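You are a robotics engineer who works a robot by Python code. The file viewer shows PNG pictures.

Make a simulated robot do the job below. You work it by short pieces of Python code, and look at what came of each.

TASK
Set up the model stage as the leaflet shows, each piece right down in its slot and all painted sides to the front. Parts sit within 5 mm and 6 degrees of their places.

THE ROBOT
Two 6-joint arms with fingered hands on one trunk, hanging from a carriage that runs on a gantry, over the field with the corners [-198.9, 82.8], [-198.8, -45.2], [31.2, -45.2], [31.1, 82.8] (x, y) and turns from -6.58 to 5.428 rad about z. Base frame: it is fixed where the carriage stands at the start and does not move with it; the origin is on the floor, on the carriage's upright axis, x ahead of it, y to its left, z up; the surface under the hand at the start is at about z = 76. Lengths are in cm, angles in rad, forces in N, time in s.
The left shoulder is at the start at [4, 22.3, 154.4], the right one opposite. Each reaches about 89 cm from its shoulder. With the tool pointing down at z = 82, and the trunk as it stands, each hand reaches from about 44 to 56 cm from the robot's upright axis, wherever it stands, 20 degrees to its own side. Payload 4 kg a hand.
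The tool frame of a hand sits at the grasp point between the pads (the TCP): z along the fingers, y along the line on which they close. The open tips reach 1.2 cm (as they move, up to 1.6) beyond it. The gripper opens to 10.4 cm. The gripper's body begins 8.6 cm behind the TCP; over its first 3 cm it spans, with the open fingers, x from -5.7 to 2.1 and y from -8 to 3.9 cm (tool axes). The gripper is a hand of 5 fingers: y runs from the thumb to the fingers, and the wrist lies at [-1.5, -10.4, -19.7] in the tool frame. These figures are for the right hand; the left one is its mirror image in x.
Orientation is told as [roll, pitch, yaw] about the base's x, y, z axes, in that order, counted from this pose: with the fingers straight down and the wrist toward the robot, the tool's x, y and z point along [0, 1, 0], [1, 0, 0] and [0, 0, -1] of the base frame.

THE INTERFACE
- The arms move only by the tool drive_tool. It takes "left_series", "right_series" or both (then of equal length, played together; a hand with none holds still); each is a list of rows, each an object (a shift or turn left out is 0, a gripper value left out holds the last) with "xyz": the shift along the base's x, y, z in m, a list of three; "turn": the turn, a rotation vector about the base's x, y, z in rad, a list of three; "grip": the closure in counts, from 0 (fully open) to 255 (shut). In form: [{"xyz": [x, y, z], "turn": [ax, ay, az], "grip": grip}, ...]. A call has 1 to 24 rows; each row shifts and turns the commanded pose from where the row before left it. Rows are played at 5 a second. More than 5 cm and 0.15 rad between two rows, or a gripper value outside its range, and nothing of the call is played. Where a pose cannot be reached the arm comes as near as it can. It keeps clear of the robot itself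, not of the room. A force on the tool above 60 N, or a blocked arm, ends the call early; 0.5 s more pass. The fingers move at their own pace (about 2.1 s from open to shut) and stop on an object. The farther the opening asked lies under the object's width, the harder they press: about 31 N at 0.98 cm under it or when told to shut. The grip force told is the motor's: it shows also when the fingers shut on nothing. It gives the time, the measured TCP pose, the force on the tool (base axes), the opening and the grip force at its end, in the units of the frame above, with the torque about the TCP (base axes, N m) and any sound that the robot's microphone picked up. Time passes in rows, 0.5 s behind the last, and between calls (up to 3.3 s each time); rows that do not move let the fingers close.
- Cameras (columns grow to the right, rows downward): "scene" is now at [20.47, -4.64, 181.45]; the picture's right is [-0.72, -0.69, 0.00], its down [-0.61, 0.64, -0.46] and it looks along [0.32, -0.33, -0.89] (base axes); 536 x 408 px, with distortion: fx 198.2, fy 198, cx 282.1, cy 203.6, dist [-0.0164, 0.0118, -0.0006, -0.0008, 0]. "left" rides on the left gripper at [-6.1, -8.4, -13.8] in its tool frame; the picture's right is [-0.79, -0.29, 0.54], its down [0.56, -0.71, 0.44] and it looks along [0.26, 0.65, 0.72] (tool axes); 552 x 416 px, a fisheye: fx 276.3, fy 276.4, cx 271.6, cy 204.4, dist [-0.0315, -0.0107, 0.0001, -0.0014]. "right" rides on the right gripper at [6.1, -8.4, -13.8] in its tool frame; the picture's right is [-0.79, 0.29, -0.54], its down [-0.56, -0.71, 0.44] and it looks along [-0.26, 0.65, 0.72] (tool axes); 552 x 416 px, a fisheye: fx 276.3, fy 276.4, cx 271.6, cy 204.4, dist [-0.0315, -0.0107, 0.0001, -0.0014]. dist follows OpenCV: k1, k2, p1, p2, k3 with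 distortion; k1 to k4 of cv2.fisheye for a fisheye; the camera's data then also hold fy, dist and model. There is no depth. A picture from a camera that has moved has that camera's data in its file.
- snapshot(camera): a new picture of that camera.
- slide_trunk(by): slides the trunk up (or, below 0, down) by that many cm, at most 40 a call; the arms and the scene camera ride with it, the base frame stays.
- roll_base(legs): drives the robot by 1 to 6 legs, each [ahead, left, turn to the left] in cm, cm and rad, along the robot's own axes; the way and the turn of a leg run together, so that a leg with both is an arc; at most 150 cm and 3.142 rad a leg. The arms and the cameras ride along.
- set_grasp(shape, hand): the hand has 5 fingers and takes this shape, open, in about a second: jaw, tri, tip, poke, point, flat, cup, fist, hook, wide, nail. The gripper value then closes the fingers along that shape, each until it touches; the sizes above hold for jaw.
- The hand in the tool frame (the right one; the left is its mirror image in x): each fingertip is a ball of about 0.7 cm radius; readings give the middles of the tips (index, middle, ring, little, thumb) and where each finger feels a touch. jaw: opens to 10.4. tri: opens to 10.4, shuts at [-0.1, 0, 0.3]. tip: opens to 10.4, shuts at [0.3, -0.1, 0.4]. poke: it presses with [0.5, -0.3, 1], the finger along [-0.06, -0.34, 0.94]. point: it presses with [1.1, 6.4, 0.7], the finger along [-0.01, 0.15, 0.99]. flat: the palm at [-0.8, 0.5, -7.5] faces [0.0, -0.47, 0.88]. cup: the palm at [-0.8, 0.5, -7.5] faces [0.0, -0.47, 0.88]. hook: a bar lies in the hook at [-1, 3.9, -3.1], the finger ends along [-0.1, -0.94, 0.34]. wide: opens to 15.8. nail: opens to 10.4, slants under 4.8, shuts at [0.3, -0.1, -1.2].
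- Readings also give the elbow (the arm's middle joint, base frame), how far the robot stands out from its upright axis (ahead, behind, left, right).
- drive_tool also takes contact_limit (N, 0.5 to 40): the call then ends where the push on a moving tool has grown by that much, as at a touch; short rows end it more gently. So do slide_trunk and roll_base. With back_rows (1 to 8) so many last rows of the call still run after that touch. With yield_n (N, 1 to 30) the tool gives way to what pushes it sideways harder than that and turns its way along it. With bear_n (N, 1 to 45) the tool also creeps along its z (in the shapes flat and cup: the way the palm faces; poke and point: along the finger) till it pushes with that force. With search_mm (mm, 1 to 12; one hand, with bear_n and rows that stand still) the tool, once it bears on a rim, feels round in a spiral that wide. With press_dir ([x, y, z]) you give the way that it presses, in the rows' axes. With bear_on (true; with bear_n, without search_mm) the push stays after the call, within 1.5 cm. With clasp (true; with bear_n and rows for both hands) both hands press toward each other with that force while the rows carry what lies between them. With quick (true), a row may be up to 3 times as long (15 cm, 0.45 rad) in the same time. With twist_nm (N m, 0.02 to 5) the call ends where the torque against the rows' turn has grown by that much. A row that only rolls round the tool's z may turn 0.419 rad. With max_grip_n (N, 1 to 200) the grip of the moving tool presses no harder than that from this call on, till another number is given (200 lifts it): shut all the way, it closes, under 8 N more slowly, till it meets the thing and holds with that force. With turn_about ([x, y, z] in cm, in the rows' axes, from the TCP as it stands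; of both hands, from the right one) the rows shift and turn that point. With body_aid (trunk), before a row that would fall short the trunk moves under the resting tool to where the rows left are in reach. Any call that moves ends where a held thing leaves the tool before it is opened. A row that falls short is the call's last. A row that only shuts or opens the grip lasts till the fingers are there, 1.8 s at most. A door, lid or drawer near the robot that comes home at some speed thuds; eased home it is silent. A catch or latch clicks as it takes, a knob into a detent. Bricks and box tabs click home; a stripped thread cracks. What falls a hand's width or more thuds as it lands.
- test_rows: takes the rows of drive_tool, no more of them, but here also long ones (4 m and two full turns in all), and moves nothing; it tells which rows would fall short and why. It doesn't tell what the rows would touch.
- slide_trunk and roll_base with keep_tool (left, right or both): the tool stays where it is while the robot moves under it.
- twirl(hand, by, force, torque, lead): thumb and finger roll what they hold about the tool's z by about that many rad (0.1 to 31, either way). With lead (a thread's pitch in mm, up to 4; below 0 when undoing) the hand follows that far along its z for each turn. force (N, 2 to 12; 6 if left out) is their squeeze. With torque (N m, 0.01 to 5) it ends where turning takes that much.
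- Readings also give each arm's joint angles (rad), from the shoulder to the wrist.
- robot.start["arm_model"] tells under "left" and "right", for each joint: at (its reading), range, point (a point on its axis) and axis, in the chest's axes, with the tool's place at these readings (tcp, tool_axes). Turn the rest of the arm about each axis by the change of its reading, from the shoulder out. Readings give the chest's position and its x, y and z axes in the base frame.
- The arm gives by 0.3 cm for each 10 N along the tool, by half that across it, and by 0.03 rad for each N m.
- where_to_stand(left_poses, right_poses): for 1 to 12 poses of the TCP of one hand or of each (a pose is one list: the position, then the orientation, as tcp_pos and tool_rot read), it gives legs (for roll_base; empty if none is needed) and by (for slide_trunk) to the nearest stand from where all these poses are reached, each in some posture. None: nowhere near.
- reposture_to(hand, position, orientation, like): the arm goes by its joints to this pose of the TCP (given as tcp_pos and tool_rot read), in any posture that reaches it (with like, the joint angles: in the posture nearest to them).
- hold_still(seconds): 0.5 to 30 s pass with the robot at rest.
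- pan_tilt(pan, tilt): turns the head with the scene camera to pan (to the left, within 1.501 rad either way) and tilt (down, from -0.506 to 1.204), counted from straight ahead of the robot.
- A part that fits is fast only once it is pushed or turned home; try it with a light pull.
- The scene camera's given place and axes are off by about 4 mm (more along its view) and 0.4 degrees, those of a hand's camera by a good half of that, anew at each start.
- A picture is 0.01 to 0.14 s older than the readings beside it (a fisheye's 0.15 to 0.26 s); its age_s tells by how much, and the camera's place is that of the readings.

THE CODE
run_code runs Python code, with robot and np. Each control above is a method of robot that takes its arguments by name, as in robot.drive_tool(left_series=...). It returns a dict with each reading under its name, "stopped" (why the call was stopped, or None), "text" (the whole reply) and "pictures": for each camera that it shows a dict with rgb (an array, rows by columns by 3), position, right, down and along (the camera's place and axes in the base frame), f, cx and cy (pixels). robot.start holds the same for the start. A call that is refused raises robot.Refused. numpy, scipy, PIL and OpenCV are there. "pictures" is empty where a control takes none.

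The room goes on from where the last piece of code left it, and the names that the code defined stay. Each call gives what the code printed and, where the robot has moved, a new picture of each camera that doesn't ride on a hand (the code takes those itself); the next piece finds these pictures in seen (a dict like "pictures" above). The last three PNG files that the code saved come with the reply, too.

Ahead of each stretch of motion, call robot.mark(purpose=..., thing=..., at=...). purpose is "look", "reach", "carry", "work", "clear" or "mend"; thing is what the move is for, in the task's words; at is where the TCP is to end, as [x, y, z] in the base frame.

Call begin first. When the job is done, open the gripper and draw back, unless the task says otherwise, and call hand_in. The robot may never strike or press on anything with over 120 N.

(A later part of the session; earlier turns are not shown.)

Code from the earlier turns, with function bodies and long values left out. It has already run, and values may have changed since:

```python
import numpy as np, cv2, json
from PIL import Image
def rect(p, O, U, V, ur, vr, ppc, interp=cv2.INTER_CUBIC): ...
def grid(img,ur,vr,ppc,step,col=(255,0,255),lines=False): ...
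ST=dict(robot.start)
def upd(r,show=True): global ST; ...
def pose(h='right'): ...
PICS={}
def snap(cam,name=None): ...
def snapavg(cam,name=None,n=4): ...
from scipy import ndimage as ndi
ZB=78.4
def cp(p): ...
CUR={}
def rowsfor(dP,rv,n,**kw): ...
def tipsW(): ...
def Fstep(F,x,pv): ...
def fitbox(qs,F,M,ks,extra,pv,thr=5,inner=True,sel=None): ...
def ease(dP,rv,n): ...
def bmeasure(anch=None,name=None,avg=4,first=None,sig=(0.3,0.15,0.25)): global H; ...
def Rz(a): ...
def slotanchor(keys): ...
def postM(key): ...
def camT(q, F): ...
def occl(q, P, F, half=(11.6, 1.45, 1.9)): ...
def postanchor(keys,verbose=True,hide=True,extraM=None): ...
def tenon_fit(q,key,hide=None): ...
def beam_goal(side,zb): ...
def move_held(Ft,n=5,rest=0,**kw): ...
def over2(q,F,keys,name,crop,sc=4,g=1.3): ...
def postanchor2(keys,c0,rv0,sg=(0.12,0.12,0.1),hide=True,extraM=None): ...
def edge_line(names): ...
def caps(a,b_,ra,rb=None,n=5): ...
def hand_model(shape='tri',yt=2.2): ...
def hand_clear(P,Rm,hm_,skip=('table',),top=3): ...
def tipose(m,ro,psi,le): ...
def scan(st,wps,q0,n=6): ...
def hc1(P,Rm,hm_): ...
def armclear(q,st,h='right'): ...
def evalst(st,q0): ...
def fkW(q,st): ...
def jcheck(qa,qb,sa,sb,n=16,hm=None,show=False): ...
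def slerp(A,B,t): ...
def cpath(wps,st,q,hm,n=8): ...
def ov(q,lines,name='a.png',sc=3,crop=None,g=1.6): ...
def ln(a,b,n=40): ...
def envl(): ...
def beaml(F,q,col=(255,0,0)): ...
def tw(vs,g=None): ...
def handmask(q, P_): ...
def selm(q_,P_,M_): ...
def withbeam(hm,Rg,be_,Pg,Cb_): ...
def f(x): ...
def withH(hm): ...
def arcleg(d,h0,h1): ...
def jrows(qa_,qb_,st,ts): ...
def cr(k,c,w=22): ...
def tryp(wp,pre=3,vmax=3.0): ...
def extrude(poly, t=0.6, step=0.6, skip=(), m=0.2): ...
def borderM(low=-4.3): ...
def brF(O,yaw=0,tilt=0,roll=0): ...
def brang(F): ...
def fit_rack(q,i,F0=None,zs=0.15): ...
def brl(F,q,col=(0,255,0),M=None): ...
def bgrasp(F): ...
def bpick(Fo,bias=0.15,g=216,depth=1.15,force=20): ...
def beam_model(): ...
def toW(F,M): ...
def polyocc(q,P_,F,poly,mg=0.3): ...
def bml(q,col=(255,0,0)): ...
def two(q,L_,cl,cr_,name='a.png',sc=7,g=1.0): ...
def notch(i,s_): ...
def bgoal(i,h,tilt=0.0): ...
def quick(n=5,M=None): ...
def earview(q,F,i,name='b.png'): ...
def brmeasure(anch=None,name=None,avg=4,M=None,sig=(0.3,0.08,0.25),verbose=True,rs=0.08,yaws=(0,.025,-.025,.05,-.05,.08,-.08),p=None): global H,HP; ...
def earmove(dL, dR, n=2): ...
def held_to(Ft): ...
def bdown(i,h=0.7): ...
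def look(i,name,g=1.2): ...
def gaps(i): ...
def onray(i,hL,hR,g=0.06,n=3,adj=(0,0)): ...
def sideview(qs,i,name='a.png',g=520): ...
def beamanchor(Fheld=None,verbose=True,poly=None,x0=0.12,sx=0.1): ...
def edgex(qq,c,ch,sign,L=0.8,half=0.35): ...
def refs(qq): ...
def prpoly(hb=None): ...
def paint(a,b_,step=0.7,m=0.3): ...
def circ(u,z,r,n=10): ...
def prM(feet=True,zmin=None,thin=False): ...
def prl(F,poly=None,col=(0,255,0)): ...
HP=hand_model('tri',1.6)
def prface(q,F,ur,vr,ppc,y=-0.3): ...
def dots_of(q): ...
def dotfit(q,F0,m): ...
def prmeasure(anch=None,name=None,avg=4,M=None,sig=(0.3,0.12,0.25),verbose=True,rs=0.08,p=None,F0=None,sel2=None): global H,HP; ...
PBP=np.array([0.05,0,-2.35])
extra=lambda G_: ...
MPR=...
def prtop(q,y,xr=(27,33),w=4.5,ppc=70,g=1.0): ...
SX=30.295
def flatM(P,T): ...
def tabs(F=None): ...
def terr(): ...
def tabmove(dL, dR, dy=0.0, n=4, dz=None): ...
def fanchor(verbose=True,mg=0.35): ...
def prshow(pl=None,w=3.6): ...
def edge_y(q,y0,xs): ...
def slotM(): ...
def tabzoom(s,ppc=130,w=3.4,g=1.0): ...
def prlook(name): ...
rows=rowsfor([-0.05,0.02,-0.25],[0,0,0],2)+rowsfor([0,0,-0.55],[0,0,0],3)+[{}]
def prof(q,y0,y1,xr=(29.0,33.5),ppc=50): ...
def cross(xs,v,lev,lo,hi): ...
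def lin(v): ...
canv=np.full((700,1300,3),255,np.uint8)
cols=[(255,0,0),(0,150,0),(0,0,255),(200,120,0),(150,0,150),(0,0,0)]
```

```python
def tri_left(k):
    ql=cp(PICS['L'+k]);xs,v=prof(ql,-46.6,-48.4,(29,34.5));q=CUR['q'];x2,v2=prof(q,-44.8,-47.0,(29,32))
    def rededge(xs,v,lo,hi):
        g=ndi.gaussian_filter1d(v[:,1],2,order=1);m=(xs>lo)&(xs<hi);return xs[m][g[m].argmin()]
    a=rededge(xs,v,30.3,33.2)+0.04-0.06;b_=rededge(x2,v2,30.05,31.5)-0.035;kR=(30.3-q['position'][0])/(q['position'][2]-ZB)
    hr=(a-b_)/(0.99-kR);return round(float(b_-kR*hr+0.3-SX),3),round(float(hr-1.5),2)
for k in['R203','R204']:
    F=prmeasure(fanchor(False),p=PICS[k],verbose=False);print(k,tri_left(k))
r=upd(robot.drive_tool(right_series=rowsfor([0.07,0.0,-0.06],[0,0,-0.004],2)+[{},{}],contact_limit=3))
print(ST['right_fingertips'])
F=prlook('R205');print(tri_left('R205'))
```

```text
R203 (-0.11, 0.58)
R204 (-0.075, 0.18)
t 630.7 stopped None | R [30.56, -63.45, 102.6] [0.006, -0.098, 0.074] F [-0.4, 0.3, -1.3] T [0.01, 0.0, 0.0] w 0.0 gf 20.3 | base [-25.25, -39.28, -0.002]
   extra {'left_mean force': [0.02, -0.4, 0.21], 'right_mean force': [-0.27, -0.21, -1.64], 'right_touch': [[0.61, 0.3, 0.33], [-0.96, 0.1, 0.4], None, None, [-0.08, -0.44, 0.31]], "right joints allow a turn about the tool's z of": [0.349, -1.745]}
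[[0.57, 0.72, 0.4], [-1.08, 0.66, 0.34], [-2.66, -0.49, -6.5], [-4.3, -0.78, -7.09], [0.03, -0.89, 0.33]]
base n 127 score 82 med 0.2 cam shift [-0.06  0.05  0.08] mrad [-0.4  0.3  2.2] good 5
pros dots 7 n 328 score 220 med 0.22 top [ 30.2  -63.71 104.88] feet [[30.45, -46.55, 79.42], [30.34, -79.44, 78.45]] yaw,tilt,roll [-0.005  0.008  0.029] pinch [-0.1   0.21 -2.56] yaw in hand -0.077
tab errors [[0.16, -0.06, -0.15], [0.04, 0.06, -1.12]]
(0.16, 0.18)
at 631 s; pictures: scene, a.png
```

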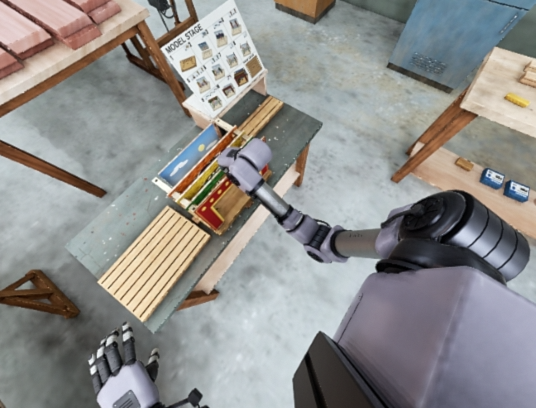

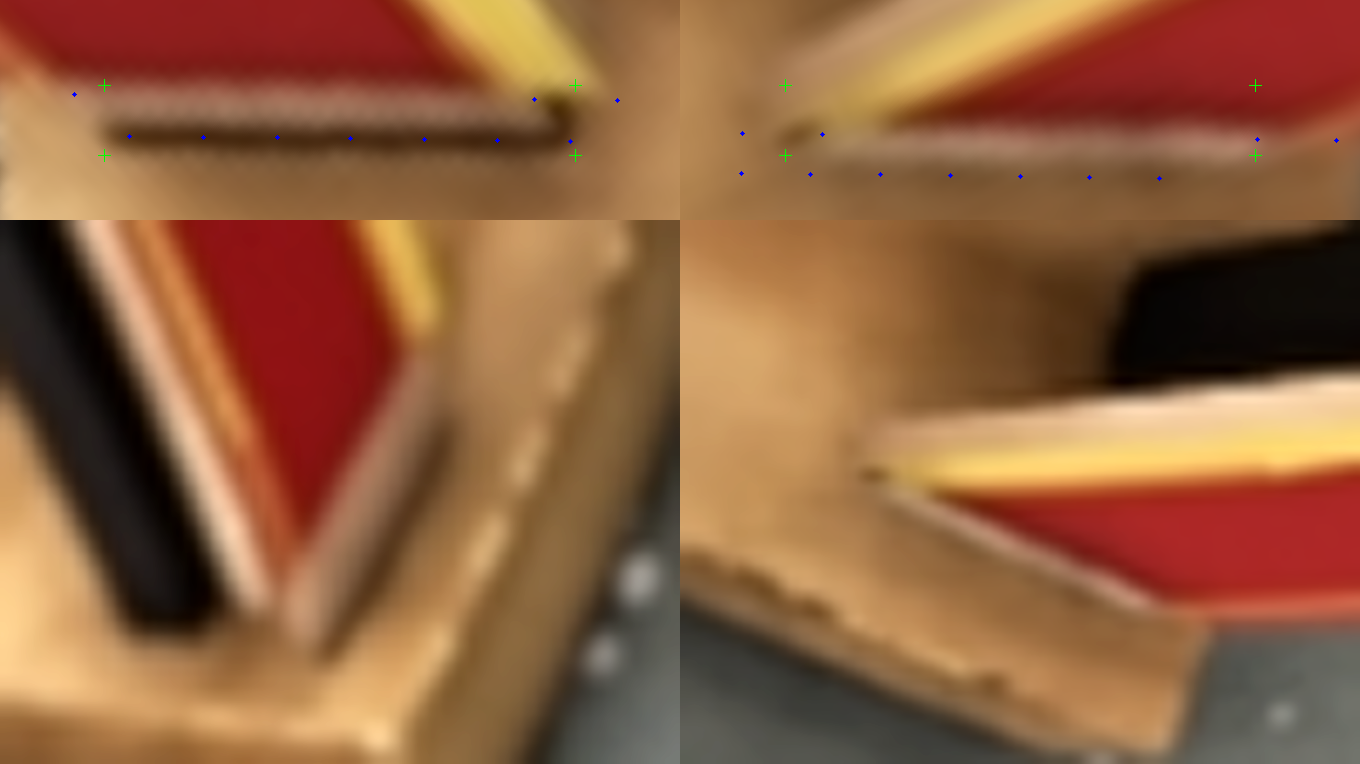

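```python
r=upd(robot.drive_tool(right_series=rowsfor([-0.085,0.0,-0.02],[0,0,0.0015],2)+[{},{}],contact_limit=3))
print(ST['right_fingertips'])
F=prlook('R206');print(tri_left('R206'))
```

```text
t 631.7 stopped None | R [30.56, -63.45, 102.6] [0.006, -0.098, 0.074] F [-0.4, 0.7, -1.8] T [0.01, 0.02, 0.01] w 0.0 gf 19.8 | base [-25.25, -39.28, -0.002]
   extra {'left_mean force': [0.12, 0.2, -0.19], 'right_mean force': [-0.17, 0.14, -1.52], 'right_touch': [[0.72, 0.24, 0.33], [-0.97, 0.09, 0.38], None, None, [0.0, -0.43, 0.26]], "right joints allow a turn about the tool's z of": [0.349, -1.745]}
[[0.57, 0.72, 0.4], [-1.08, 0.66, 0.34], [-2.66, -0.49, -6.5], [-4.3, -0.78, -7.09], [0.03, -0.89, 0.33]]
base n 125 score 83 med 0.2 cam shift [-0.07  0.06  0.09] mrad [-0.6  0.3  3.4] good 5
pros dots 7 n 330 score 219 med 0.22 top [ 30.2  -63.63 104.87] feet [[30.5, -46.53, 79.37], [30.26, -79.42, 78.49]] yaw,tilt,roll [-0.009  0.008  0.026] pinch [-0.03  0.2  -2.54] yaw in hand -0.079
tab errors [[0.21, -0.04, -0.19], [-0.03, 0.08, -1.08]]
(0.168, 0.15)
at 632 s; pictures: scene, a.png
```

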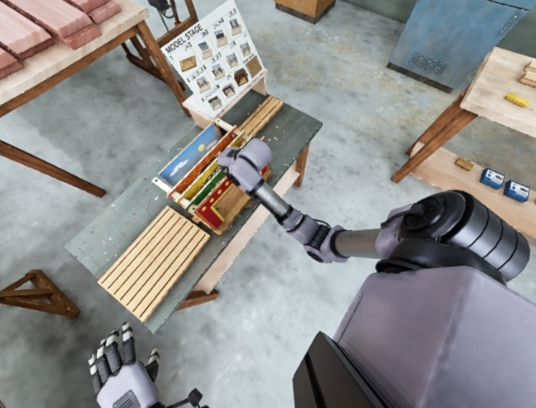

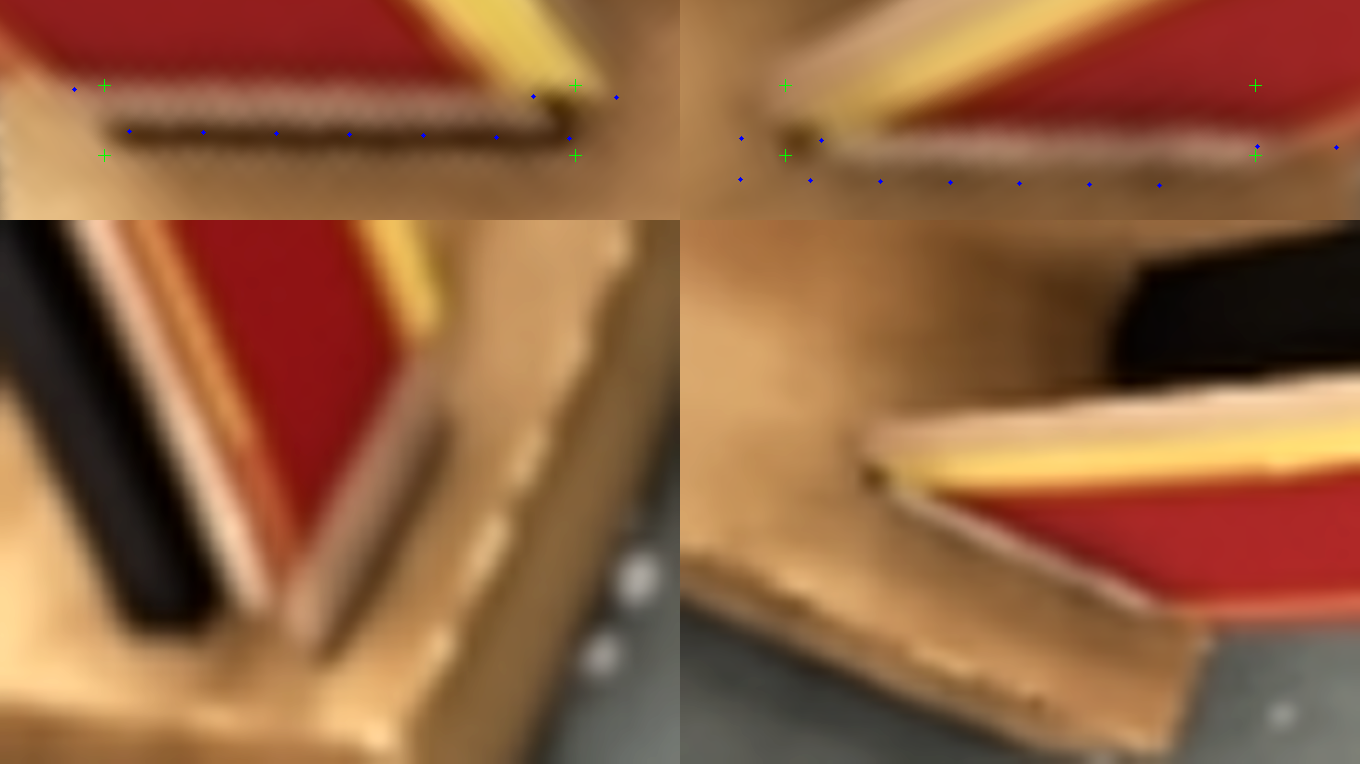

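```python
r=upd(robot.drive_tool(right_series=rowsfor([-0.075,0.0,0.0],[0,0,0.002],2)+[{},{}],contact_limit=3))
print(ST['right_fingertips'])
F=prlook('R207');print(tri_left('R207'))
```

```text
t 632.7 stopped None | R [30.41, -63.46, 102.58] [0.006, -0.098, 0.074] F [-0.4, -1.0, -2.1] T [0.0, -0.04, 0.02] w 0.0 gf 20.6 | base [-25.25, -39.28, -0.002]
   extra {'left_mean force': [-0.25, 0.21, 0.18], 'right_mean force': [-0.42, -0.21, -1.6], 'right_touch': [[0.58, 0.3, 0.29], [-1.03, 0.07, 0.37], None, None, [-0.01, -0.43, 0.29]], "right joints allow a turn about the tool's z of": [0.349, -1.745]}
[[0.57, 0.72, 0.4], [-1.08, 0.66, 0.34], [-2.66, -0.49, -6.5], [-4.3, -0.78, -7.09], [0.03, -0.89, 0.33]]
base n 125 score 85 med 0.19 cam shift [0.03 0.05 0.16] mrad [0.1 1.5 3.2] good 5
pros dots 7 n 331 score 223 med 0.21 top [ 30.02 -63.65 104.76] feet [[30.43, -46.54, 79.27], [30.29, -79.42, 78.38]] yaw,tilt,roll [-0.006  0.014  0.027] pinch [-0.03  0.33 -2.37] yaw in hand -0.076
tab errors [[0.14, -0.05, -0.3], [-0.01, 0.08, -1.19]]
(0.123, -0.0)
at 633 s; pictures: scene, a.png
```

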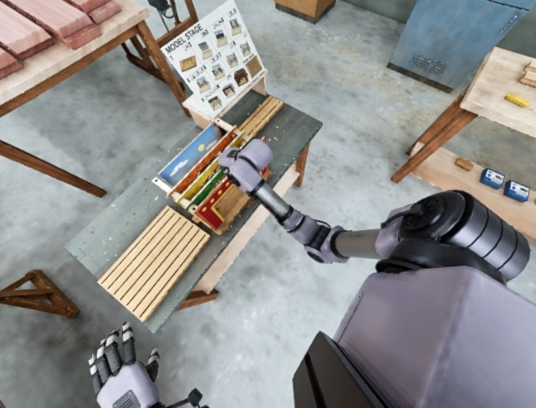

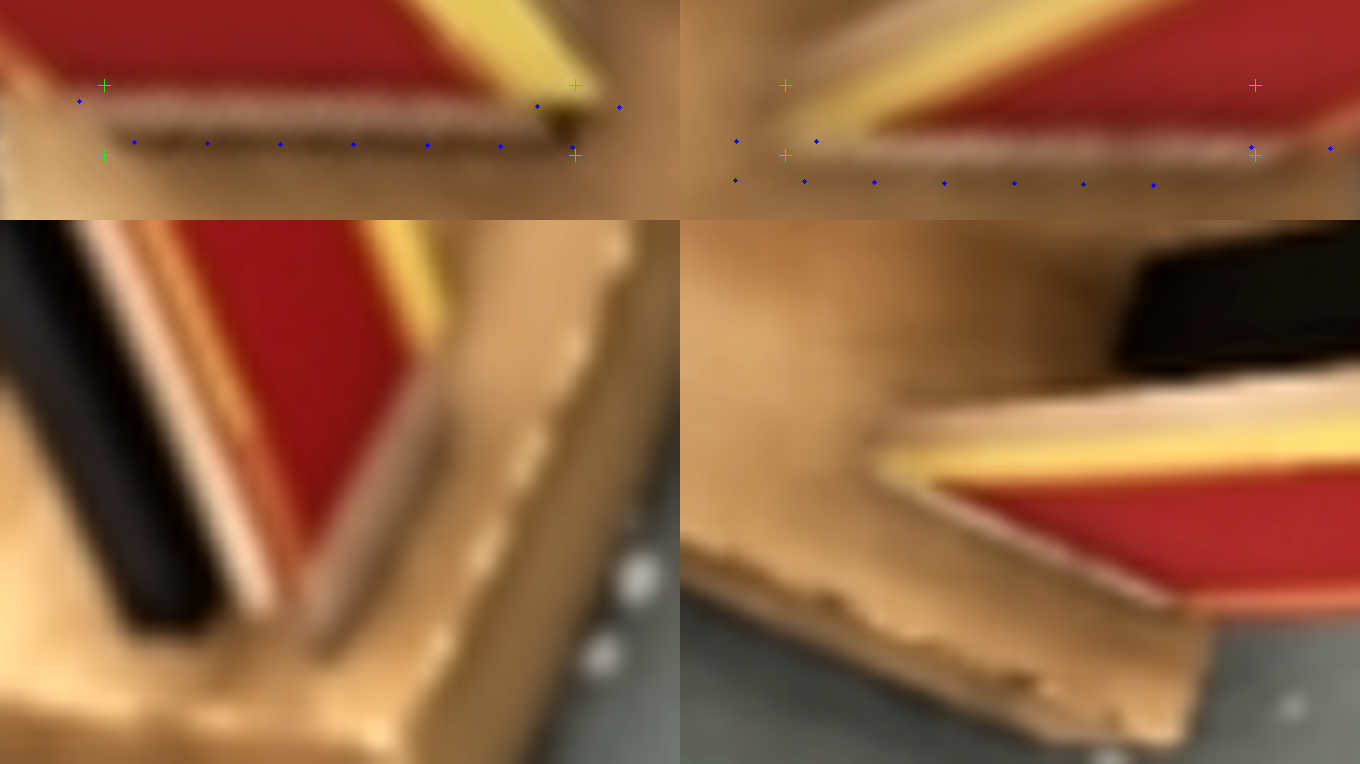

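```python
r=upd(robot.drive_tool(right_series=rowsfor([-0.02,0.0,0.03],[0,0,0.004],2)+[{},{}],contact_limit=3))
print(ST['right_fingertips'])
F=prlook('R208');print(tri_left('R208'))
```

```text
t 633.7 stopped None | R [30.44, -63.66, 102.55] [0.006, -0.098, 0.074] F [-0.4, -0.4, -0.9] T [-0.02, 0.0, 0.01] w 0.0 gf 20.1 | base [-25.25, -39.28, -0.002]
   extra {'left_mean force': [-0.04, 0.36, 0.1], 'right_mean force': [-0.03, -0.63, -2.06], 'right_touch': [[0.6, 0.28, 0.32], [-1.01, 0.02, 0.38], None, None, [0.09, -0.39, 0.34]], "right joints allow a turn about the tool's z of": [0.349, -1.745]}
[[0.57, 0.72, 0.4], [-1.08, 0.66, 0.34], [-2.66, -0.49, -6.5], [-4.3, -0.78, -7.09], [0.03, -0.89, 0.33]]
base n 126 score 74 med 0.28 cam shift [-0.23  0.13  0.19] mrad [-0.7 -1.   1.8] good 5
pros dots 7 n 323 score 220 med 0.2 top [ 30.03 -63.65 104.85] feet [[30.45, -46.56, 79.36], [30.27, -79.43, 78.47]] yaw,tilt,roll [-0.007  0.013  0.026] pinch [ 0.07  0.07 -2.48] yaw in hand -0.079
tab errors [[0.16, -0.07, -0.21], [-0.02, 0.07, -1.09]]
(0.094, 0.11)
at 634 s; pictures: scene, a.png
```

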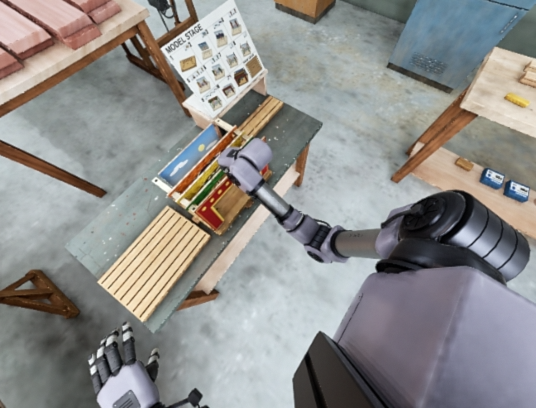

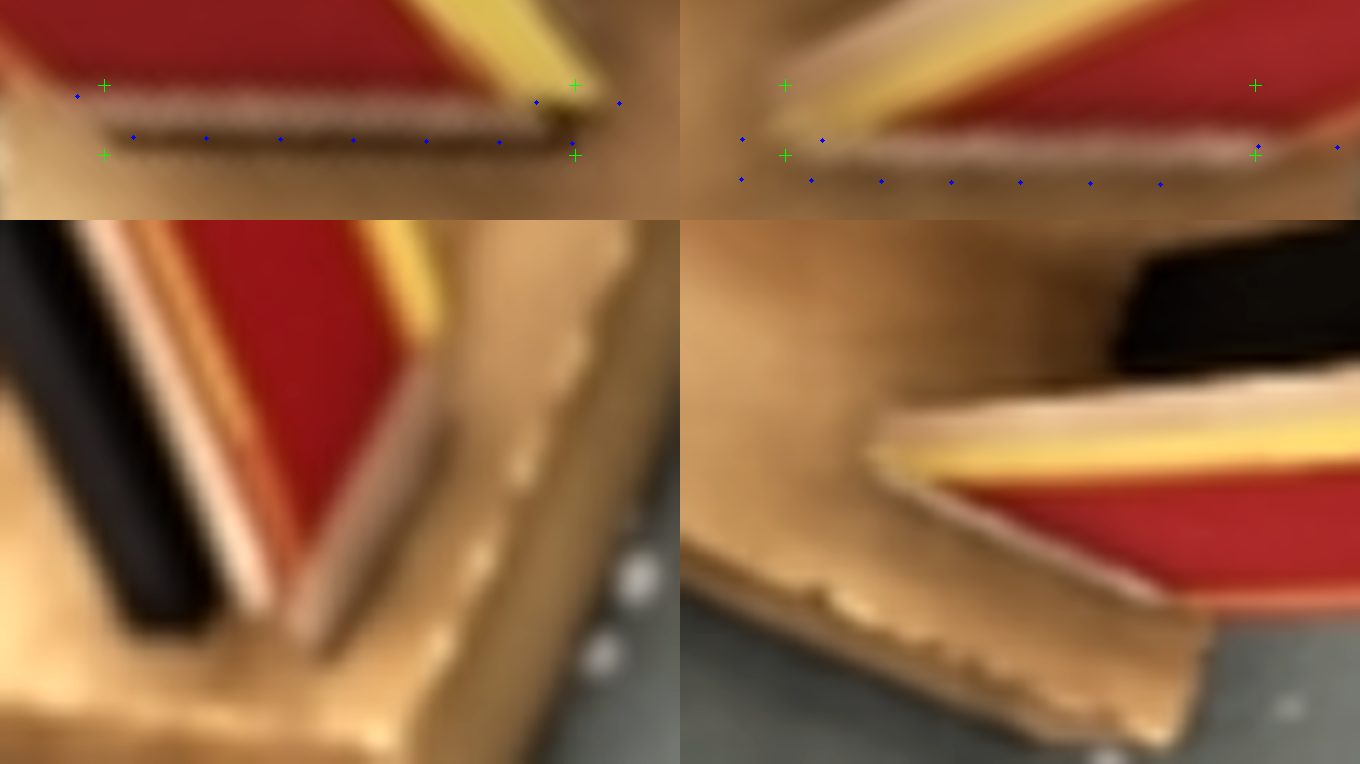

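```python
r=upd(robot.drive_tool(right_series=rowsfor([-0.03,0.0,0.0],[0,0,0.0035],2)+[{},{}],contact_limit=3))
print(ST['right_fingertips'])
F=prlook('R209');print(tri_left('R209'))
```

```text
t 634.8 stopped None | R [30.4, -63.64, 102.51] [0.006, -0.1, 0.083] F [-0.2, 0.4, -2.1] T [0.01, 0.0, -0.01] w 0.0 gf 19.9 | base [-25.25, -39.28, -0.002]
   extra {'left_mean force': [-0.07, 0.09, -0.29], 'right_mean force': [0.17, 0.14, -2.05], 'right_touch': [[0.57, 0.33, 0.3], [-1.06, 0.14, 0.48], None, None, [0.08, -0.41, 0.31]], "right joints allow a turn about the tool's z of": [0.349, -1.745]}
[[0.57, 0.72, 0.4], [-1.08, 0.66, 0.34], [-2.66, -0.49, -6.5], [-4.3, -0.78, -7.09], [0.03, -0.89, 0.33]]
base n 127 score 82 med 0.2 cam shift [0.02 0.05 0.17] mrad [0.2 1.3 4.8] good 5
pros dots 7 n 329 score 218 med 0.22 top [ 30.04 -63.8  104.81] feet [[30.3, -46.6, 79.38], [30.3, -79.48, 78.39]] yaw,tilt,roll [-0.002  0.011  0.03 ] pinch [ 0.03  0.29 -2.48] yaw in hand -0.08
tab errors [[0.01, -0.11, -0.19], [0.01, 0.02, -1.18]]
(0.007, 0.05)
at 635 s; pictures: scene, a.png
```

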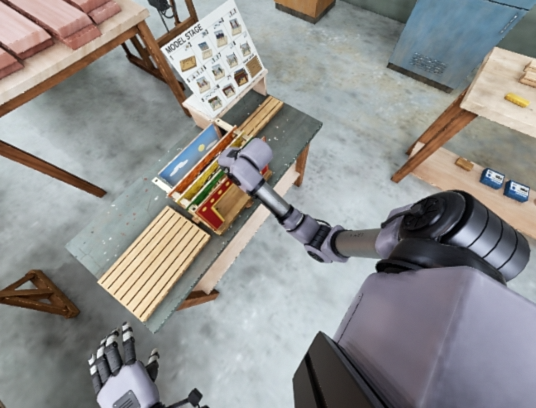

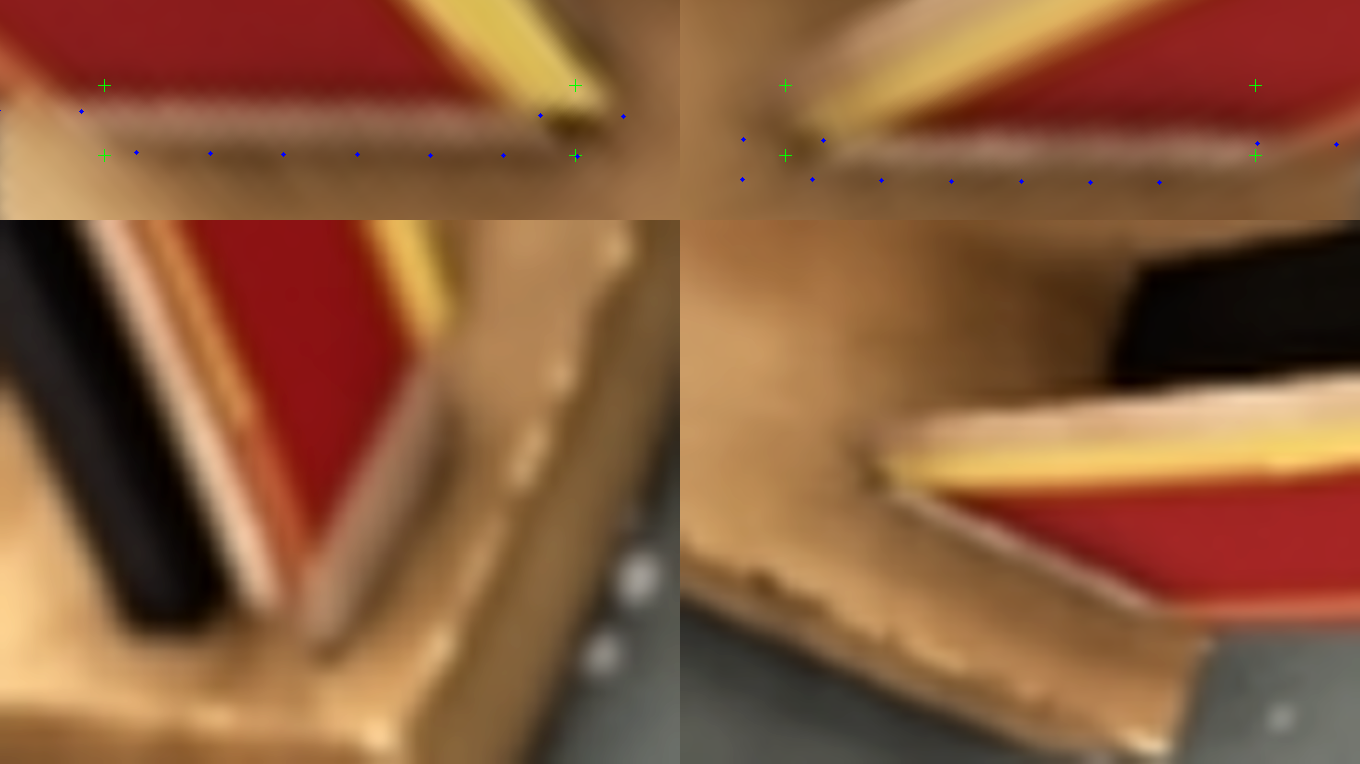

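```python
r=upd(robot.drive_tool(right_series=rowsfor([0.0,0.02,-0.48],[0,0,0.0],3)+[{}],contact_limit=3))
print(ST['right_fingertips'])
F=prlook('R210');print(tri_left('R210'))
```

```text
t 635.8 stopped None | R [30.36, -63.45, 102.21] [0.006, -0.1, 0.083] F [-0.1, -0.1, -1.2] T [0.0, -0.01, 0.02] w 0.0 gf 20.0 | base [-25.25, -39.28, -0.002]
   extra {'right_touch': [[0.6, 0.32, 0.3], [-1.03, 0.19, 0.33], None, None, [-0.03, -0.44, 0.3]], "right joints allow a turn about the tool's z of": [0.349, -1.745]}
[[0.57, 0.72, 0.4], [-1.08, 0.66, 0.34], [-2.66, -0.49, -6.5], [-4.3, -0.78, -7.09], [-0.06, -0.81, 0.32]]
base n 127 score 82 med 0.21 cam shift [0.02 0.01 0.18] mrad [1.1 1.5 1.6] good 5
pros dots 7 n 329 score 213 med 0.23 top [ 30.07 -63.72 104.43] feet [[30.32, -46.58, 78.96], [30.32, -79.46, 78.03]] yaw,tilt,roll [-0.002  0.011  0.028] pinch [-0.02  0.28 -2.37] yaw in hand -0.083
tab errors [[0.02, -0.09, -0.6], [0.02, 0.04, -1.54]]
(0.029, -0.31)
at 636 s; pictures: scene, a.png
```

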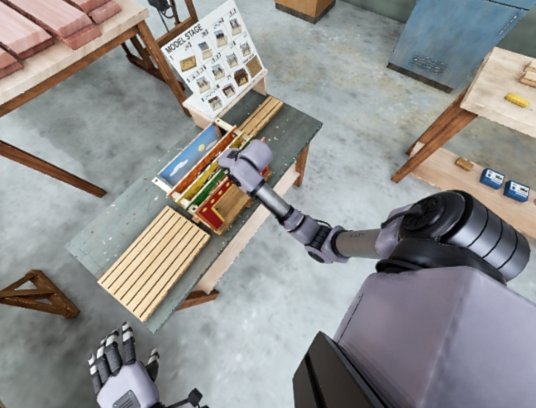

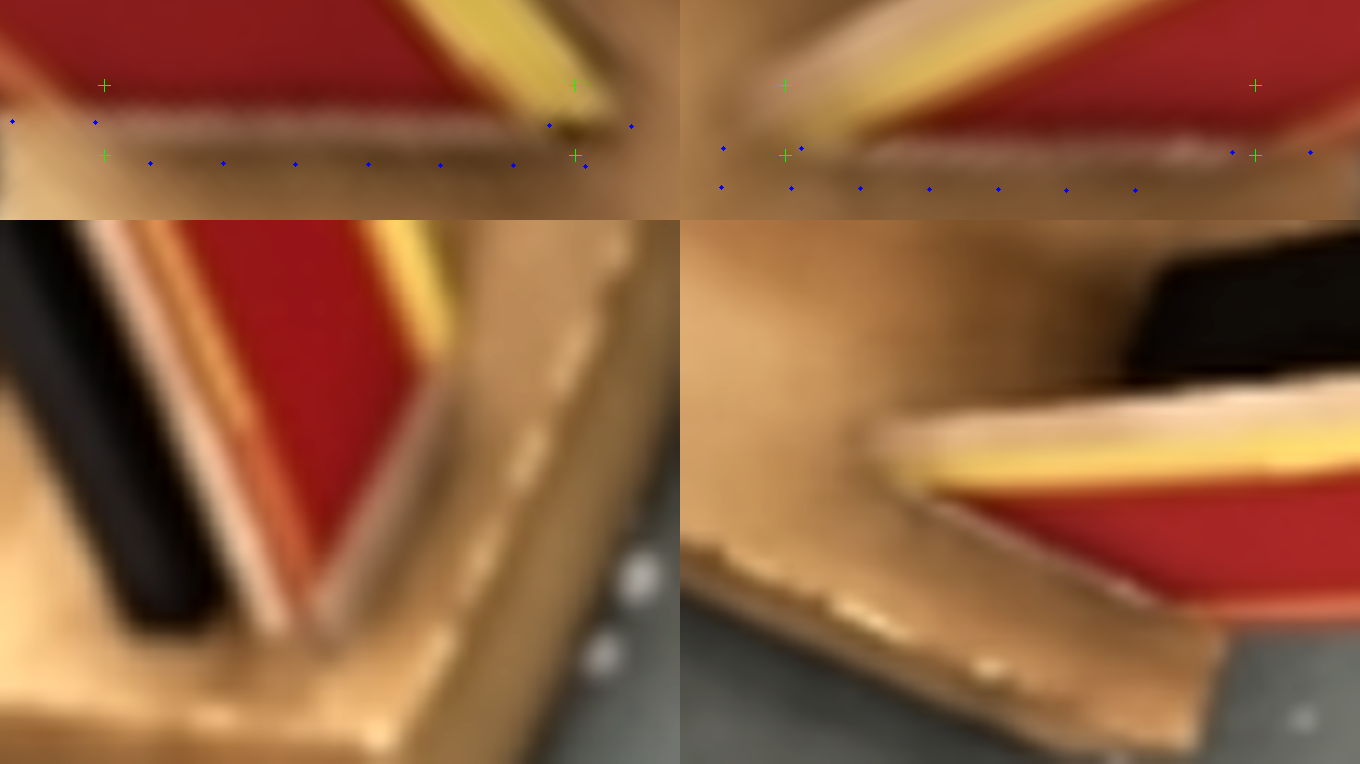

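```python
robot.mark(purpose='work',thing='proscenium',at=[30.5,-62.85,101.4])
P,Rm=pose();piv=np.array([30.3,-79.5,ZB]);rv=np.array([-0.027,0,0])
dP=np.cross(rv,P-piv)+[0.15,0,-0.15];print(dP)
rows=ease(dP,rv*0.6,4)+rowsfor([0,0,-0.5],[0,0,0],4)
r=upd(robot.drive_tool(right_series=rows,contact_limit=6))
print(ST['right_fingertips'])
F=prlook('R211');print(tri_left('R211'))
```

```text
[ 0.15   0.611 -0.583]
t 638.2 stopped stopped in row 8 (right hand): the force on the tool changed by as much as was asked; the commanded pose now lies on the row's line, as far along as the tool got | R [30.67, -62.94, 101.55] [-0.011, -0.1, 0.084] F [-0.6, 0.8, 0.6] T [0.02, 0.0, -0.03] w 0.01 gf 20.2 | base [-25.25, -39.28, -0.002]
   extra {'right_touch': [[0.63, 0.31, 0.28], [-1.06, 0.19, 0.41], None, None, [-0.02, -0.43, 0.34]], "right joints allow a turn about the tool's z of": [0.175, -1.745], 'stopped in row 8 (right hand)': "the force on the tool changed by as much as was asked; the commanded pose now lies on the row's line, as far along as the tool got"}
[[0.57, 0.72, 0.4], [-1.08, 0.66, 0.34], [-2.66, -0.49, -6.5], [-4.3, -0.78, -7.09], [-0.06, -0.81, 0.32]]
base n 126 score 82 med 0.21 cam shift [-0.01  0.03  0.08] mrad [-0.1  0.7  4.9] good 5
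pros dots 7 n 330 score 227 med 0.21 top [ 30.31 -63.02 103.74] feet [[30.38, -46.6, 77.81], [30.3, -79.49, 77.8]] yaw,tilt,roll [-0.004  0.002 -0.   ] pinch [ 0.11  0.31 -2.44] yaw in hand -0.083
tab errors [[0.08, -0.11, -1.76], [0.01, 0.01, -1.77]]
(0.001, -1.19)
at 638 s; pictures: scene, a.png
```

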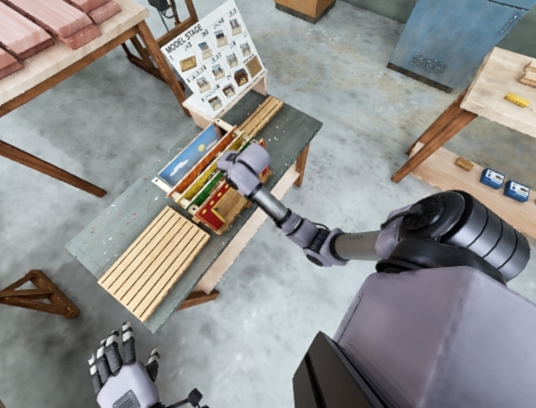

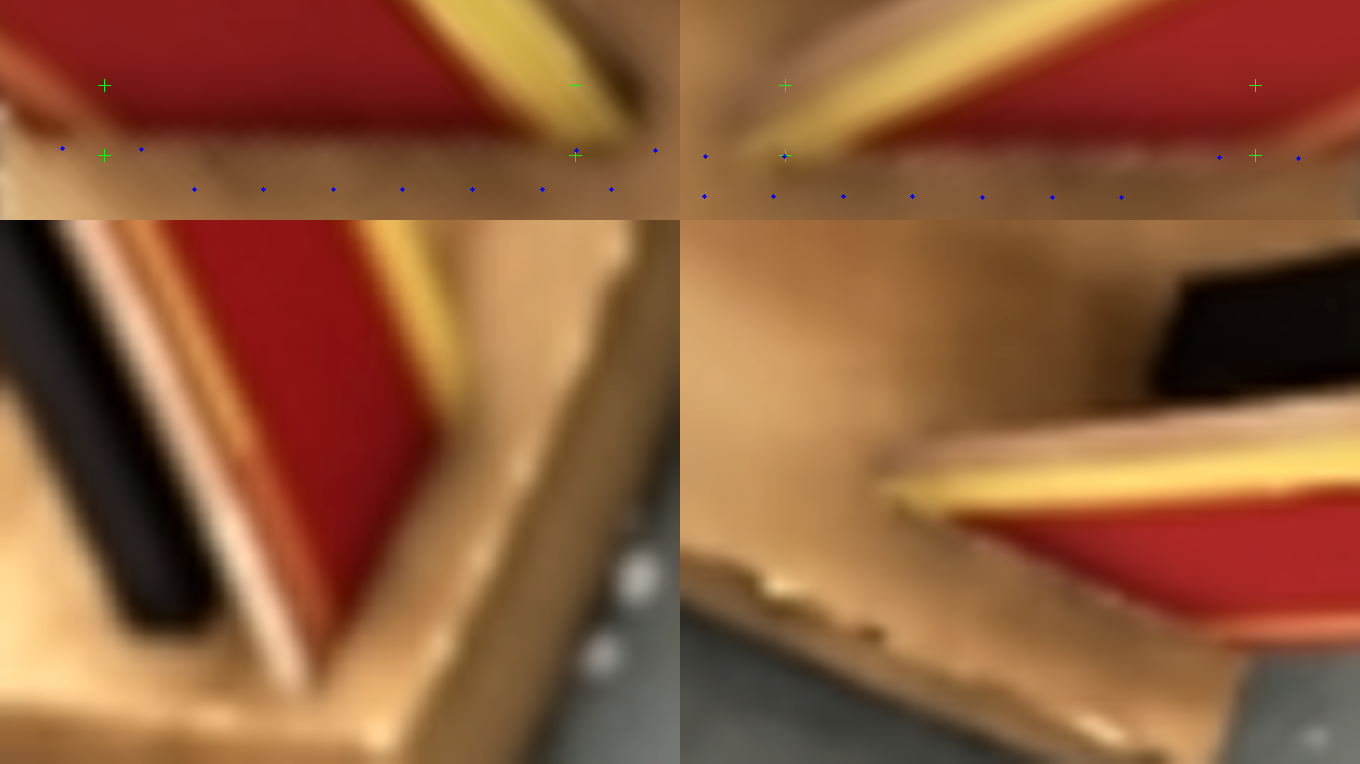

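```python
robot.mark(purpose='clear',thing='proscenium',at=[30.6,-62.9,107.0])
r=upd(robot.drive_tool(right_series=[{'xyz':[-0.0005,0,0.0004],'grip':200},{},{},{}]))
def freefit(name,F0):
    global HP
    HP=hand_model('tri',2.0);p=snapavg('right',name);q=cp(p);q['raw']=p
    extra=lambda G_:np.r_[(G_[0]-F0[0])/np.array([1,.5,.3]),(brang(G_)-brang(F0))/np.array([.02,.05,.02])]
    o=max((fitbox([q],Fstep(F0,np.r_[0,0,0,0,t,0],np.array([0,0,-24.])),MPR,(4,3,2,2),extra,PBP,thr=8,sel=lambda q_,P_,M_:~handmask(q_,P_)) for t in(0,.015,-.015,.03,-.03,.05,-.05)),key=lambda o:o[1])
    F=o[0];print('top',F[0].round(2),brang(F).round(4),'score',round(o[1]),'n',o[3],'tabs',tabs(F).round(2).tolist());return F,q
Fs=brF([30.35,-63.02,103.7],0,0,0)
F,q=freefit('R212',Fs);T_=((tipsW()[[0,1,4]]-F[0])@F[1]);print(T_.round(2))
ov(q,prl(F),'a.png',2,g=1.0)
```

```text
t 640.1 stopped None | R [30.53, -63.0, 101.52] [-0.012, -0.1, 0.085] F [-0.4, -0.3, 0.1] T [0.0, -0.04, 0.01] w 2.32 gf 0.0 | base [-25.25, -39.28, -0.002]
   extra {'left_mean force': [0.16, 0.25, 0.04], 'right_mean force': [0.29, 0.1, 0.2], "right joints allow a turn about the tool's z of": [0.175, -1.745]}
top [ 31.21 -63.09 103.5 ] [ 0.003 -0.03   0.002] score 203 n 299 tabs [[30.38, -46.55, 77.59], [30.47, -79.55, 77.54]]
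[[-0.96  1.19 -2.27]
 [ 0.75  1.37 -2.17]
 [ 0.04 -2.54 -2.6 ]]
at 640 s; pictures: scene, a.png
```

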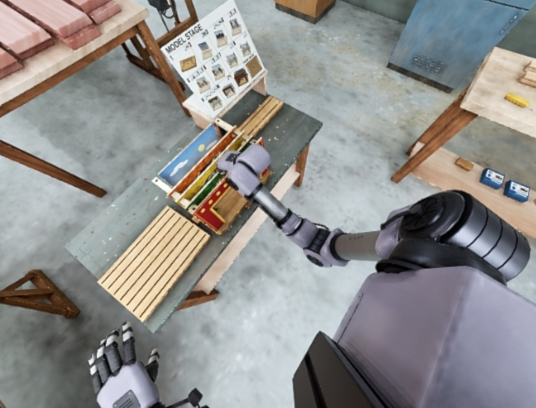

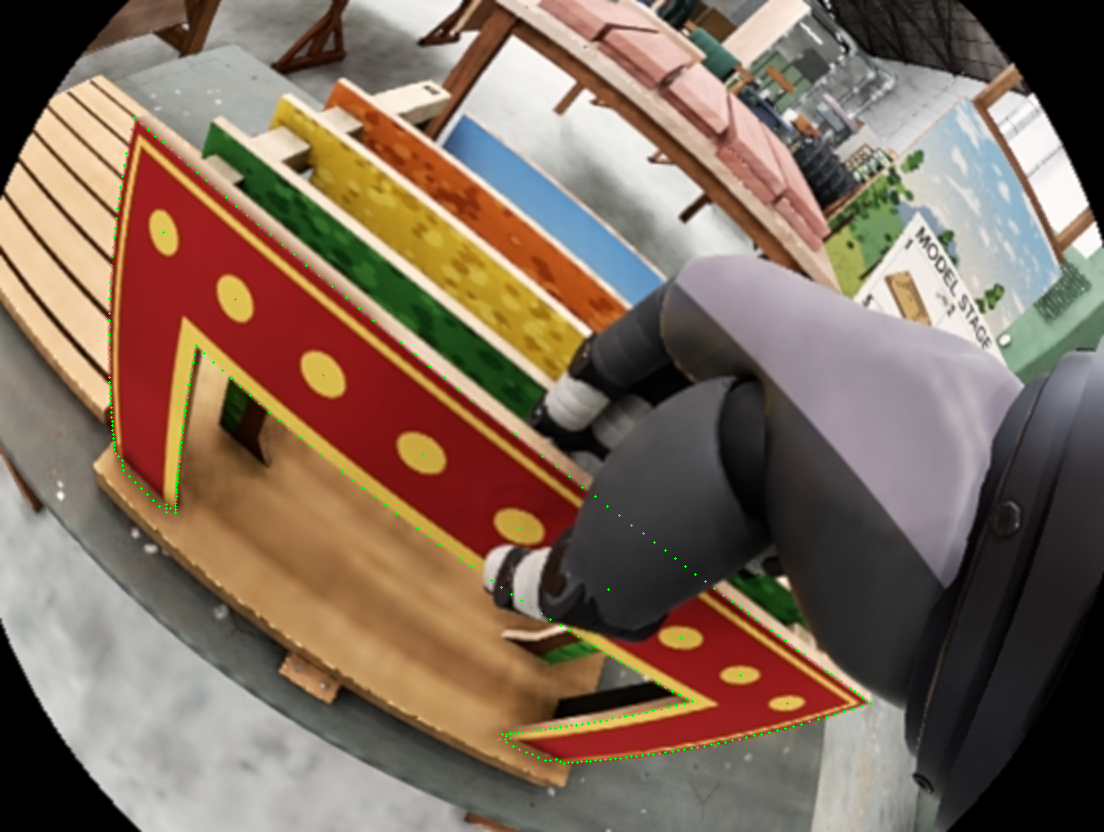

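```python
r=upd(robot.hold_still(seconds=1.0))
F,q=freefit('R213',Fs);T_=((tipsW()[[0,1,4]]-F[0])@F[1]);print(T_.round(2),ST.get('right_fingertips'))
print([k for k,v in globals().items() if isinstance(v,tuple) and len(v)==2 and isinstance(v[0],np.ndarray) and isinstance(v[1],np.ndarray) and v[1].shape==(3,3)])
ims=[]
for k in ['R185','R192','R213']:
    qq=cp(PICS[k]);ims.append(grid(rect(qq,[56.08-0.3,0,0],[0,-1,0],[0,0,1],(45,57),(95,102),45),(45,57),(95,102),45,1))
Image.fromarray(np.hstack(ims)).save('a.png')
```

```text
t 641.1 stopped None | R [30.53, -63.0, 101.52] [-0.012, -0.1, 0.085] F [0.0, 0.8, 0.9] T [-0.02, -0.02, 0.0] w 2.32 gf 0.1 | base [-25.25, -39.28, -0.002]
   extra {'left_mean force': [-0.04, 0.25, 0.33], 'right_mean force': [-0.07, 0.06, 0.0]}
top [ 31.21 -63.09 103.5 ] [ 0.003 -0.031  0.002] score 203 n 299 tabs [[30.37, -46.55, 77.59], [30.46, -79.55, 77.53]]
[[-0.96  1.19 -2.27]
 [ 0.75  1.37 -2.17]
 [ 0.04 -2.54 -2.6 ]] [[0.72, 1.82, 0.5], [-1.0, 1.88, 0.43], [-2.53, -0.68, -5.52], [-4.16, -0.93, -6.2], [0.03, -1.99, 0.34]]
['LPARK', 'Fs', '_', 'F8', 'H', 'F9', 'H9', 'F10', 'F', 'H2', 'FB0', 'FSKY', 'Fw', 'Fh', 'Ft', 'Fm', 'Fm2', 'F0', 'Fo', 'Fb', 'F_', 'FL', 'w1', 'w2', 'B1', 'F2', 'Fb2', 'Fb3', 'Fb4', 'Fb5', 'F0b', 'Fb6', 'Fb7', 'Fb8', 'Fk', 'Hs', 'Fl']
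at 641 s; pictures: scene, a.png
```

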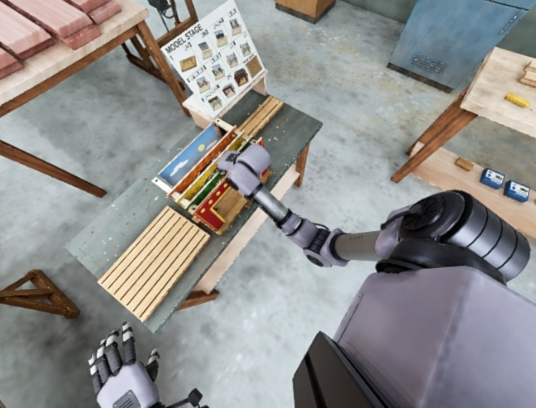

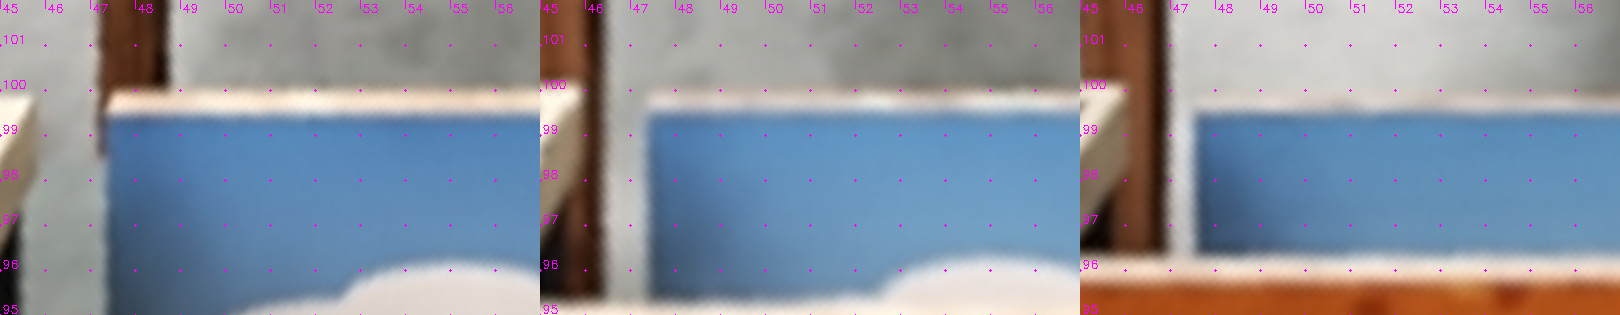

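```python
robot.mark(purpose='mend',thing='proscenium',at=[30.55,-63.0,101.5])
r=upd(robot.drive_tool(right_series=[{'grip':208},{'grip':216},{'grip':224},{},{},{},{},{}],max_grip_n=4))
F,q=freefit('R214',Fs);T_=((tipsW()[[0,1,4]]-F[0])@F[1]);print(T_.round(2),ST.get('right_fingertips'))
ov(q,prl(F),'a.png',2,g=1.0)
```

```text
t 643.3 stopped None | R [30.53, -63.0, 101.52] [-0.012, -0.1, 0.085] F [-0.3, -0.6, -0.2] T [-0.02, 0.0, 0.0] w 1.41 gf 0.1 | base [-25.25, -39.28, -0.002]
   extra {'left_mean force': [-0.01, 0.06, 0.1], 'right_mean force': [0.08, -0.12, -0.24], "right joints allow a turn about the tool's z of": [0.175, -1.745]}
top [ 30.62 -63.09 103.5 ] [ 0.003 -0.008  0.002] score 217 n 313 tabs [[30.37, -46.55, 77.57], [30.45, -79.55, 77.52]]
[[-0.92  1.31 -2.2 ]
 [ 0.77  1.32 -2.21]
 [ 0.   -1.5  -2.44]] [[0.72, 1.41, 0.37], [-0.97, 1.28, 0.39], [-2.66, -0.78, -5.52], [-4.25, -0.97, -6.2], [0.03, -1.47, 0.31]]
at 644 s; pictures: scene, a.png
```

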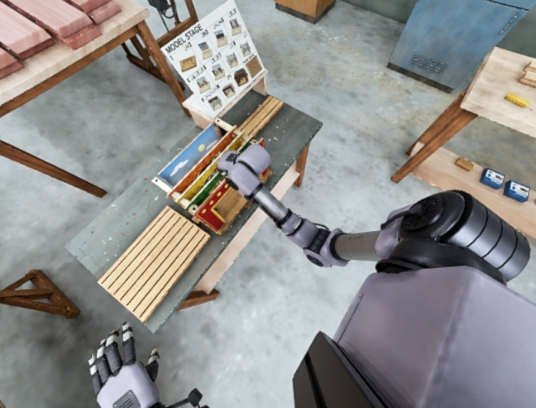

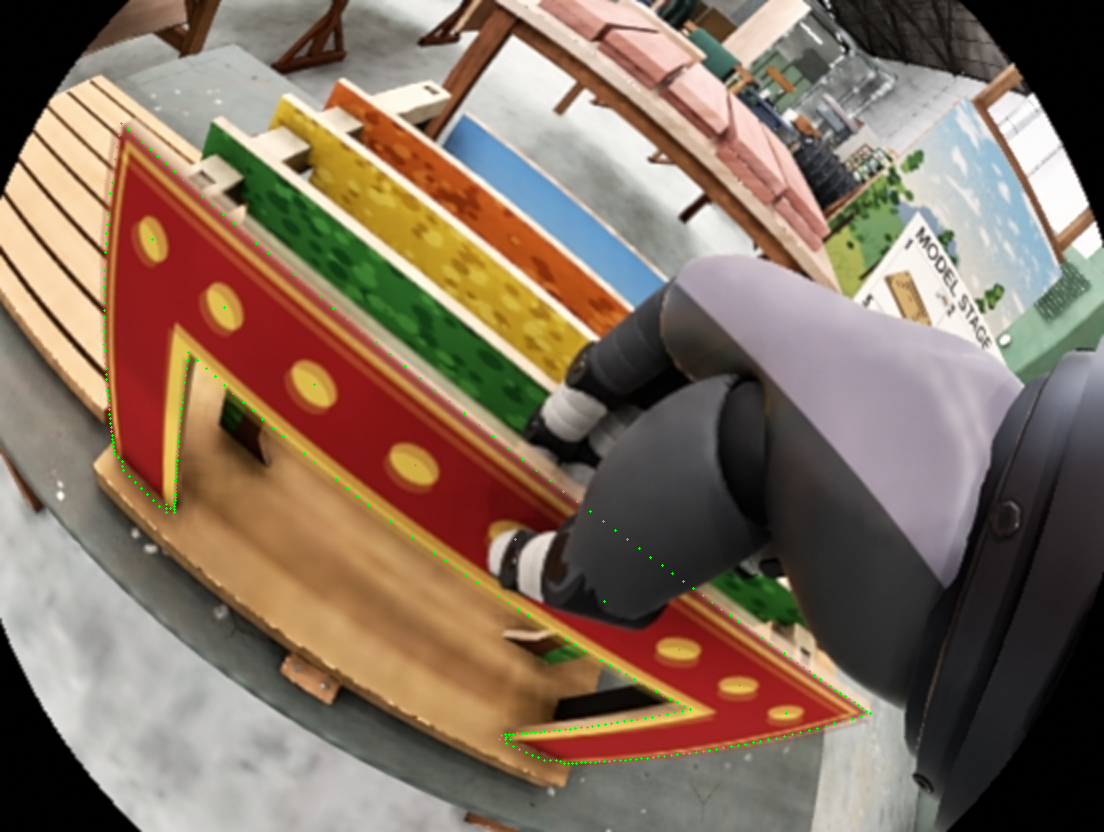

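```python
def onefit(F0):
    p=snap('right');q=cp(p);q['raw']=p
    extra=lambda G_:np.r_[(G_[0]-F0[0])/np.array([1,.5,.3]),(brang(G_)-brang(F0))/np.array([.02,.05,.02])]
    o=max((fitbox([q],Fstep(F0,np.r_[0,0,0,0,t,0],np.array([0,0,-24.])),MPR,(4,3,2),extra,PBP,thr=8,sel=lambda q_,P_,M_:~handmask(q_,P_)) for t in(0,.015,-.015,.03,-.03)),key=lambda o:o[1])
    return o[0],o[1]
Fs=brF([30.42,-63.09,103.5],0.003,0,0.002)
for i in range(4):
    r=upd(robot.hold_still(seconds=1.0),False);F,s=onefit(Fs);print(r['t'],F[0].round(2),brang(F).round(4),round(s))
```

```text
646.4 [ 30.2  -63.1  103.49] [0.003 0.009 0.002] 227
647.5 [ 30.28 -63.1  103.48] [0.003 0.006 0.002] 228
648.5 [ 30.28 -63.1  103.47] [0.003 0.006 0.002] 227
649.5 [ 30.28 -63.1  103.48] [0.003 0.006 0.002] 228
at 649 s; pictures: scene
```

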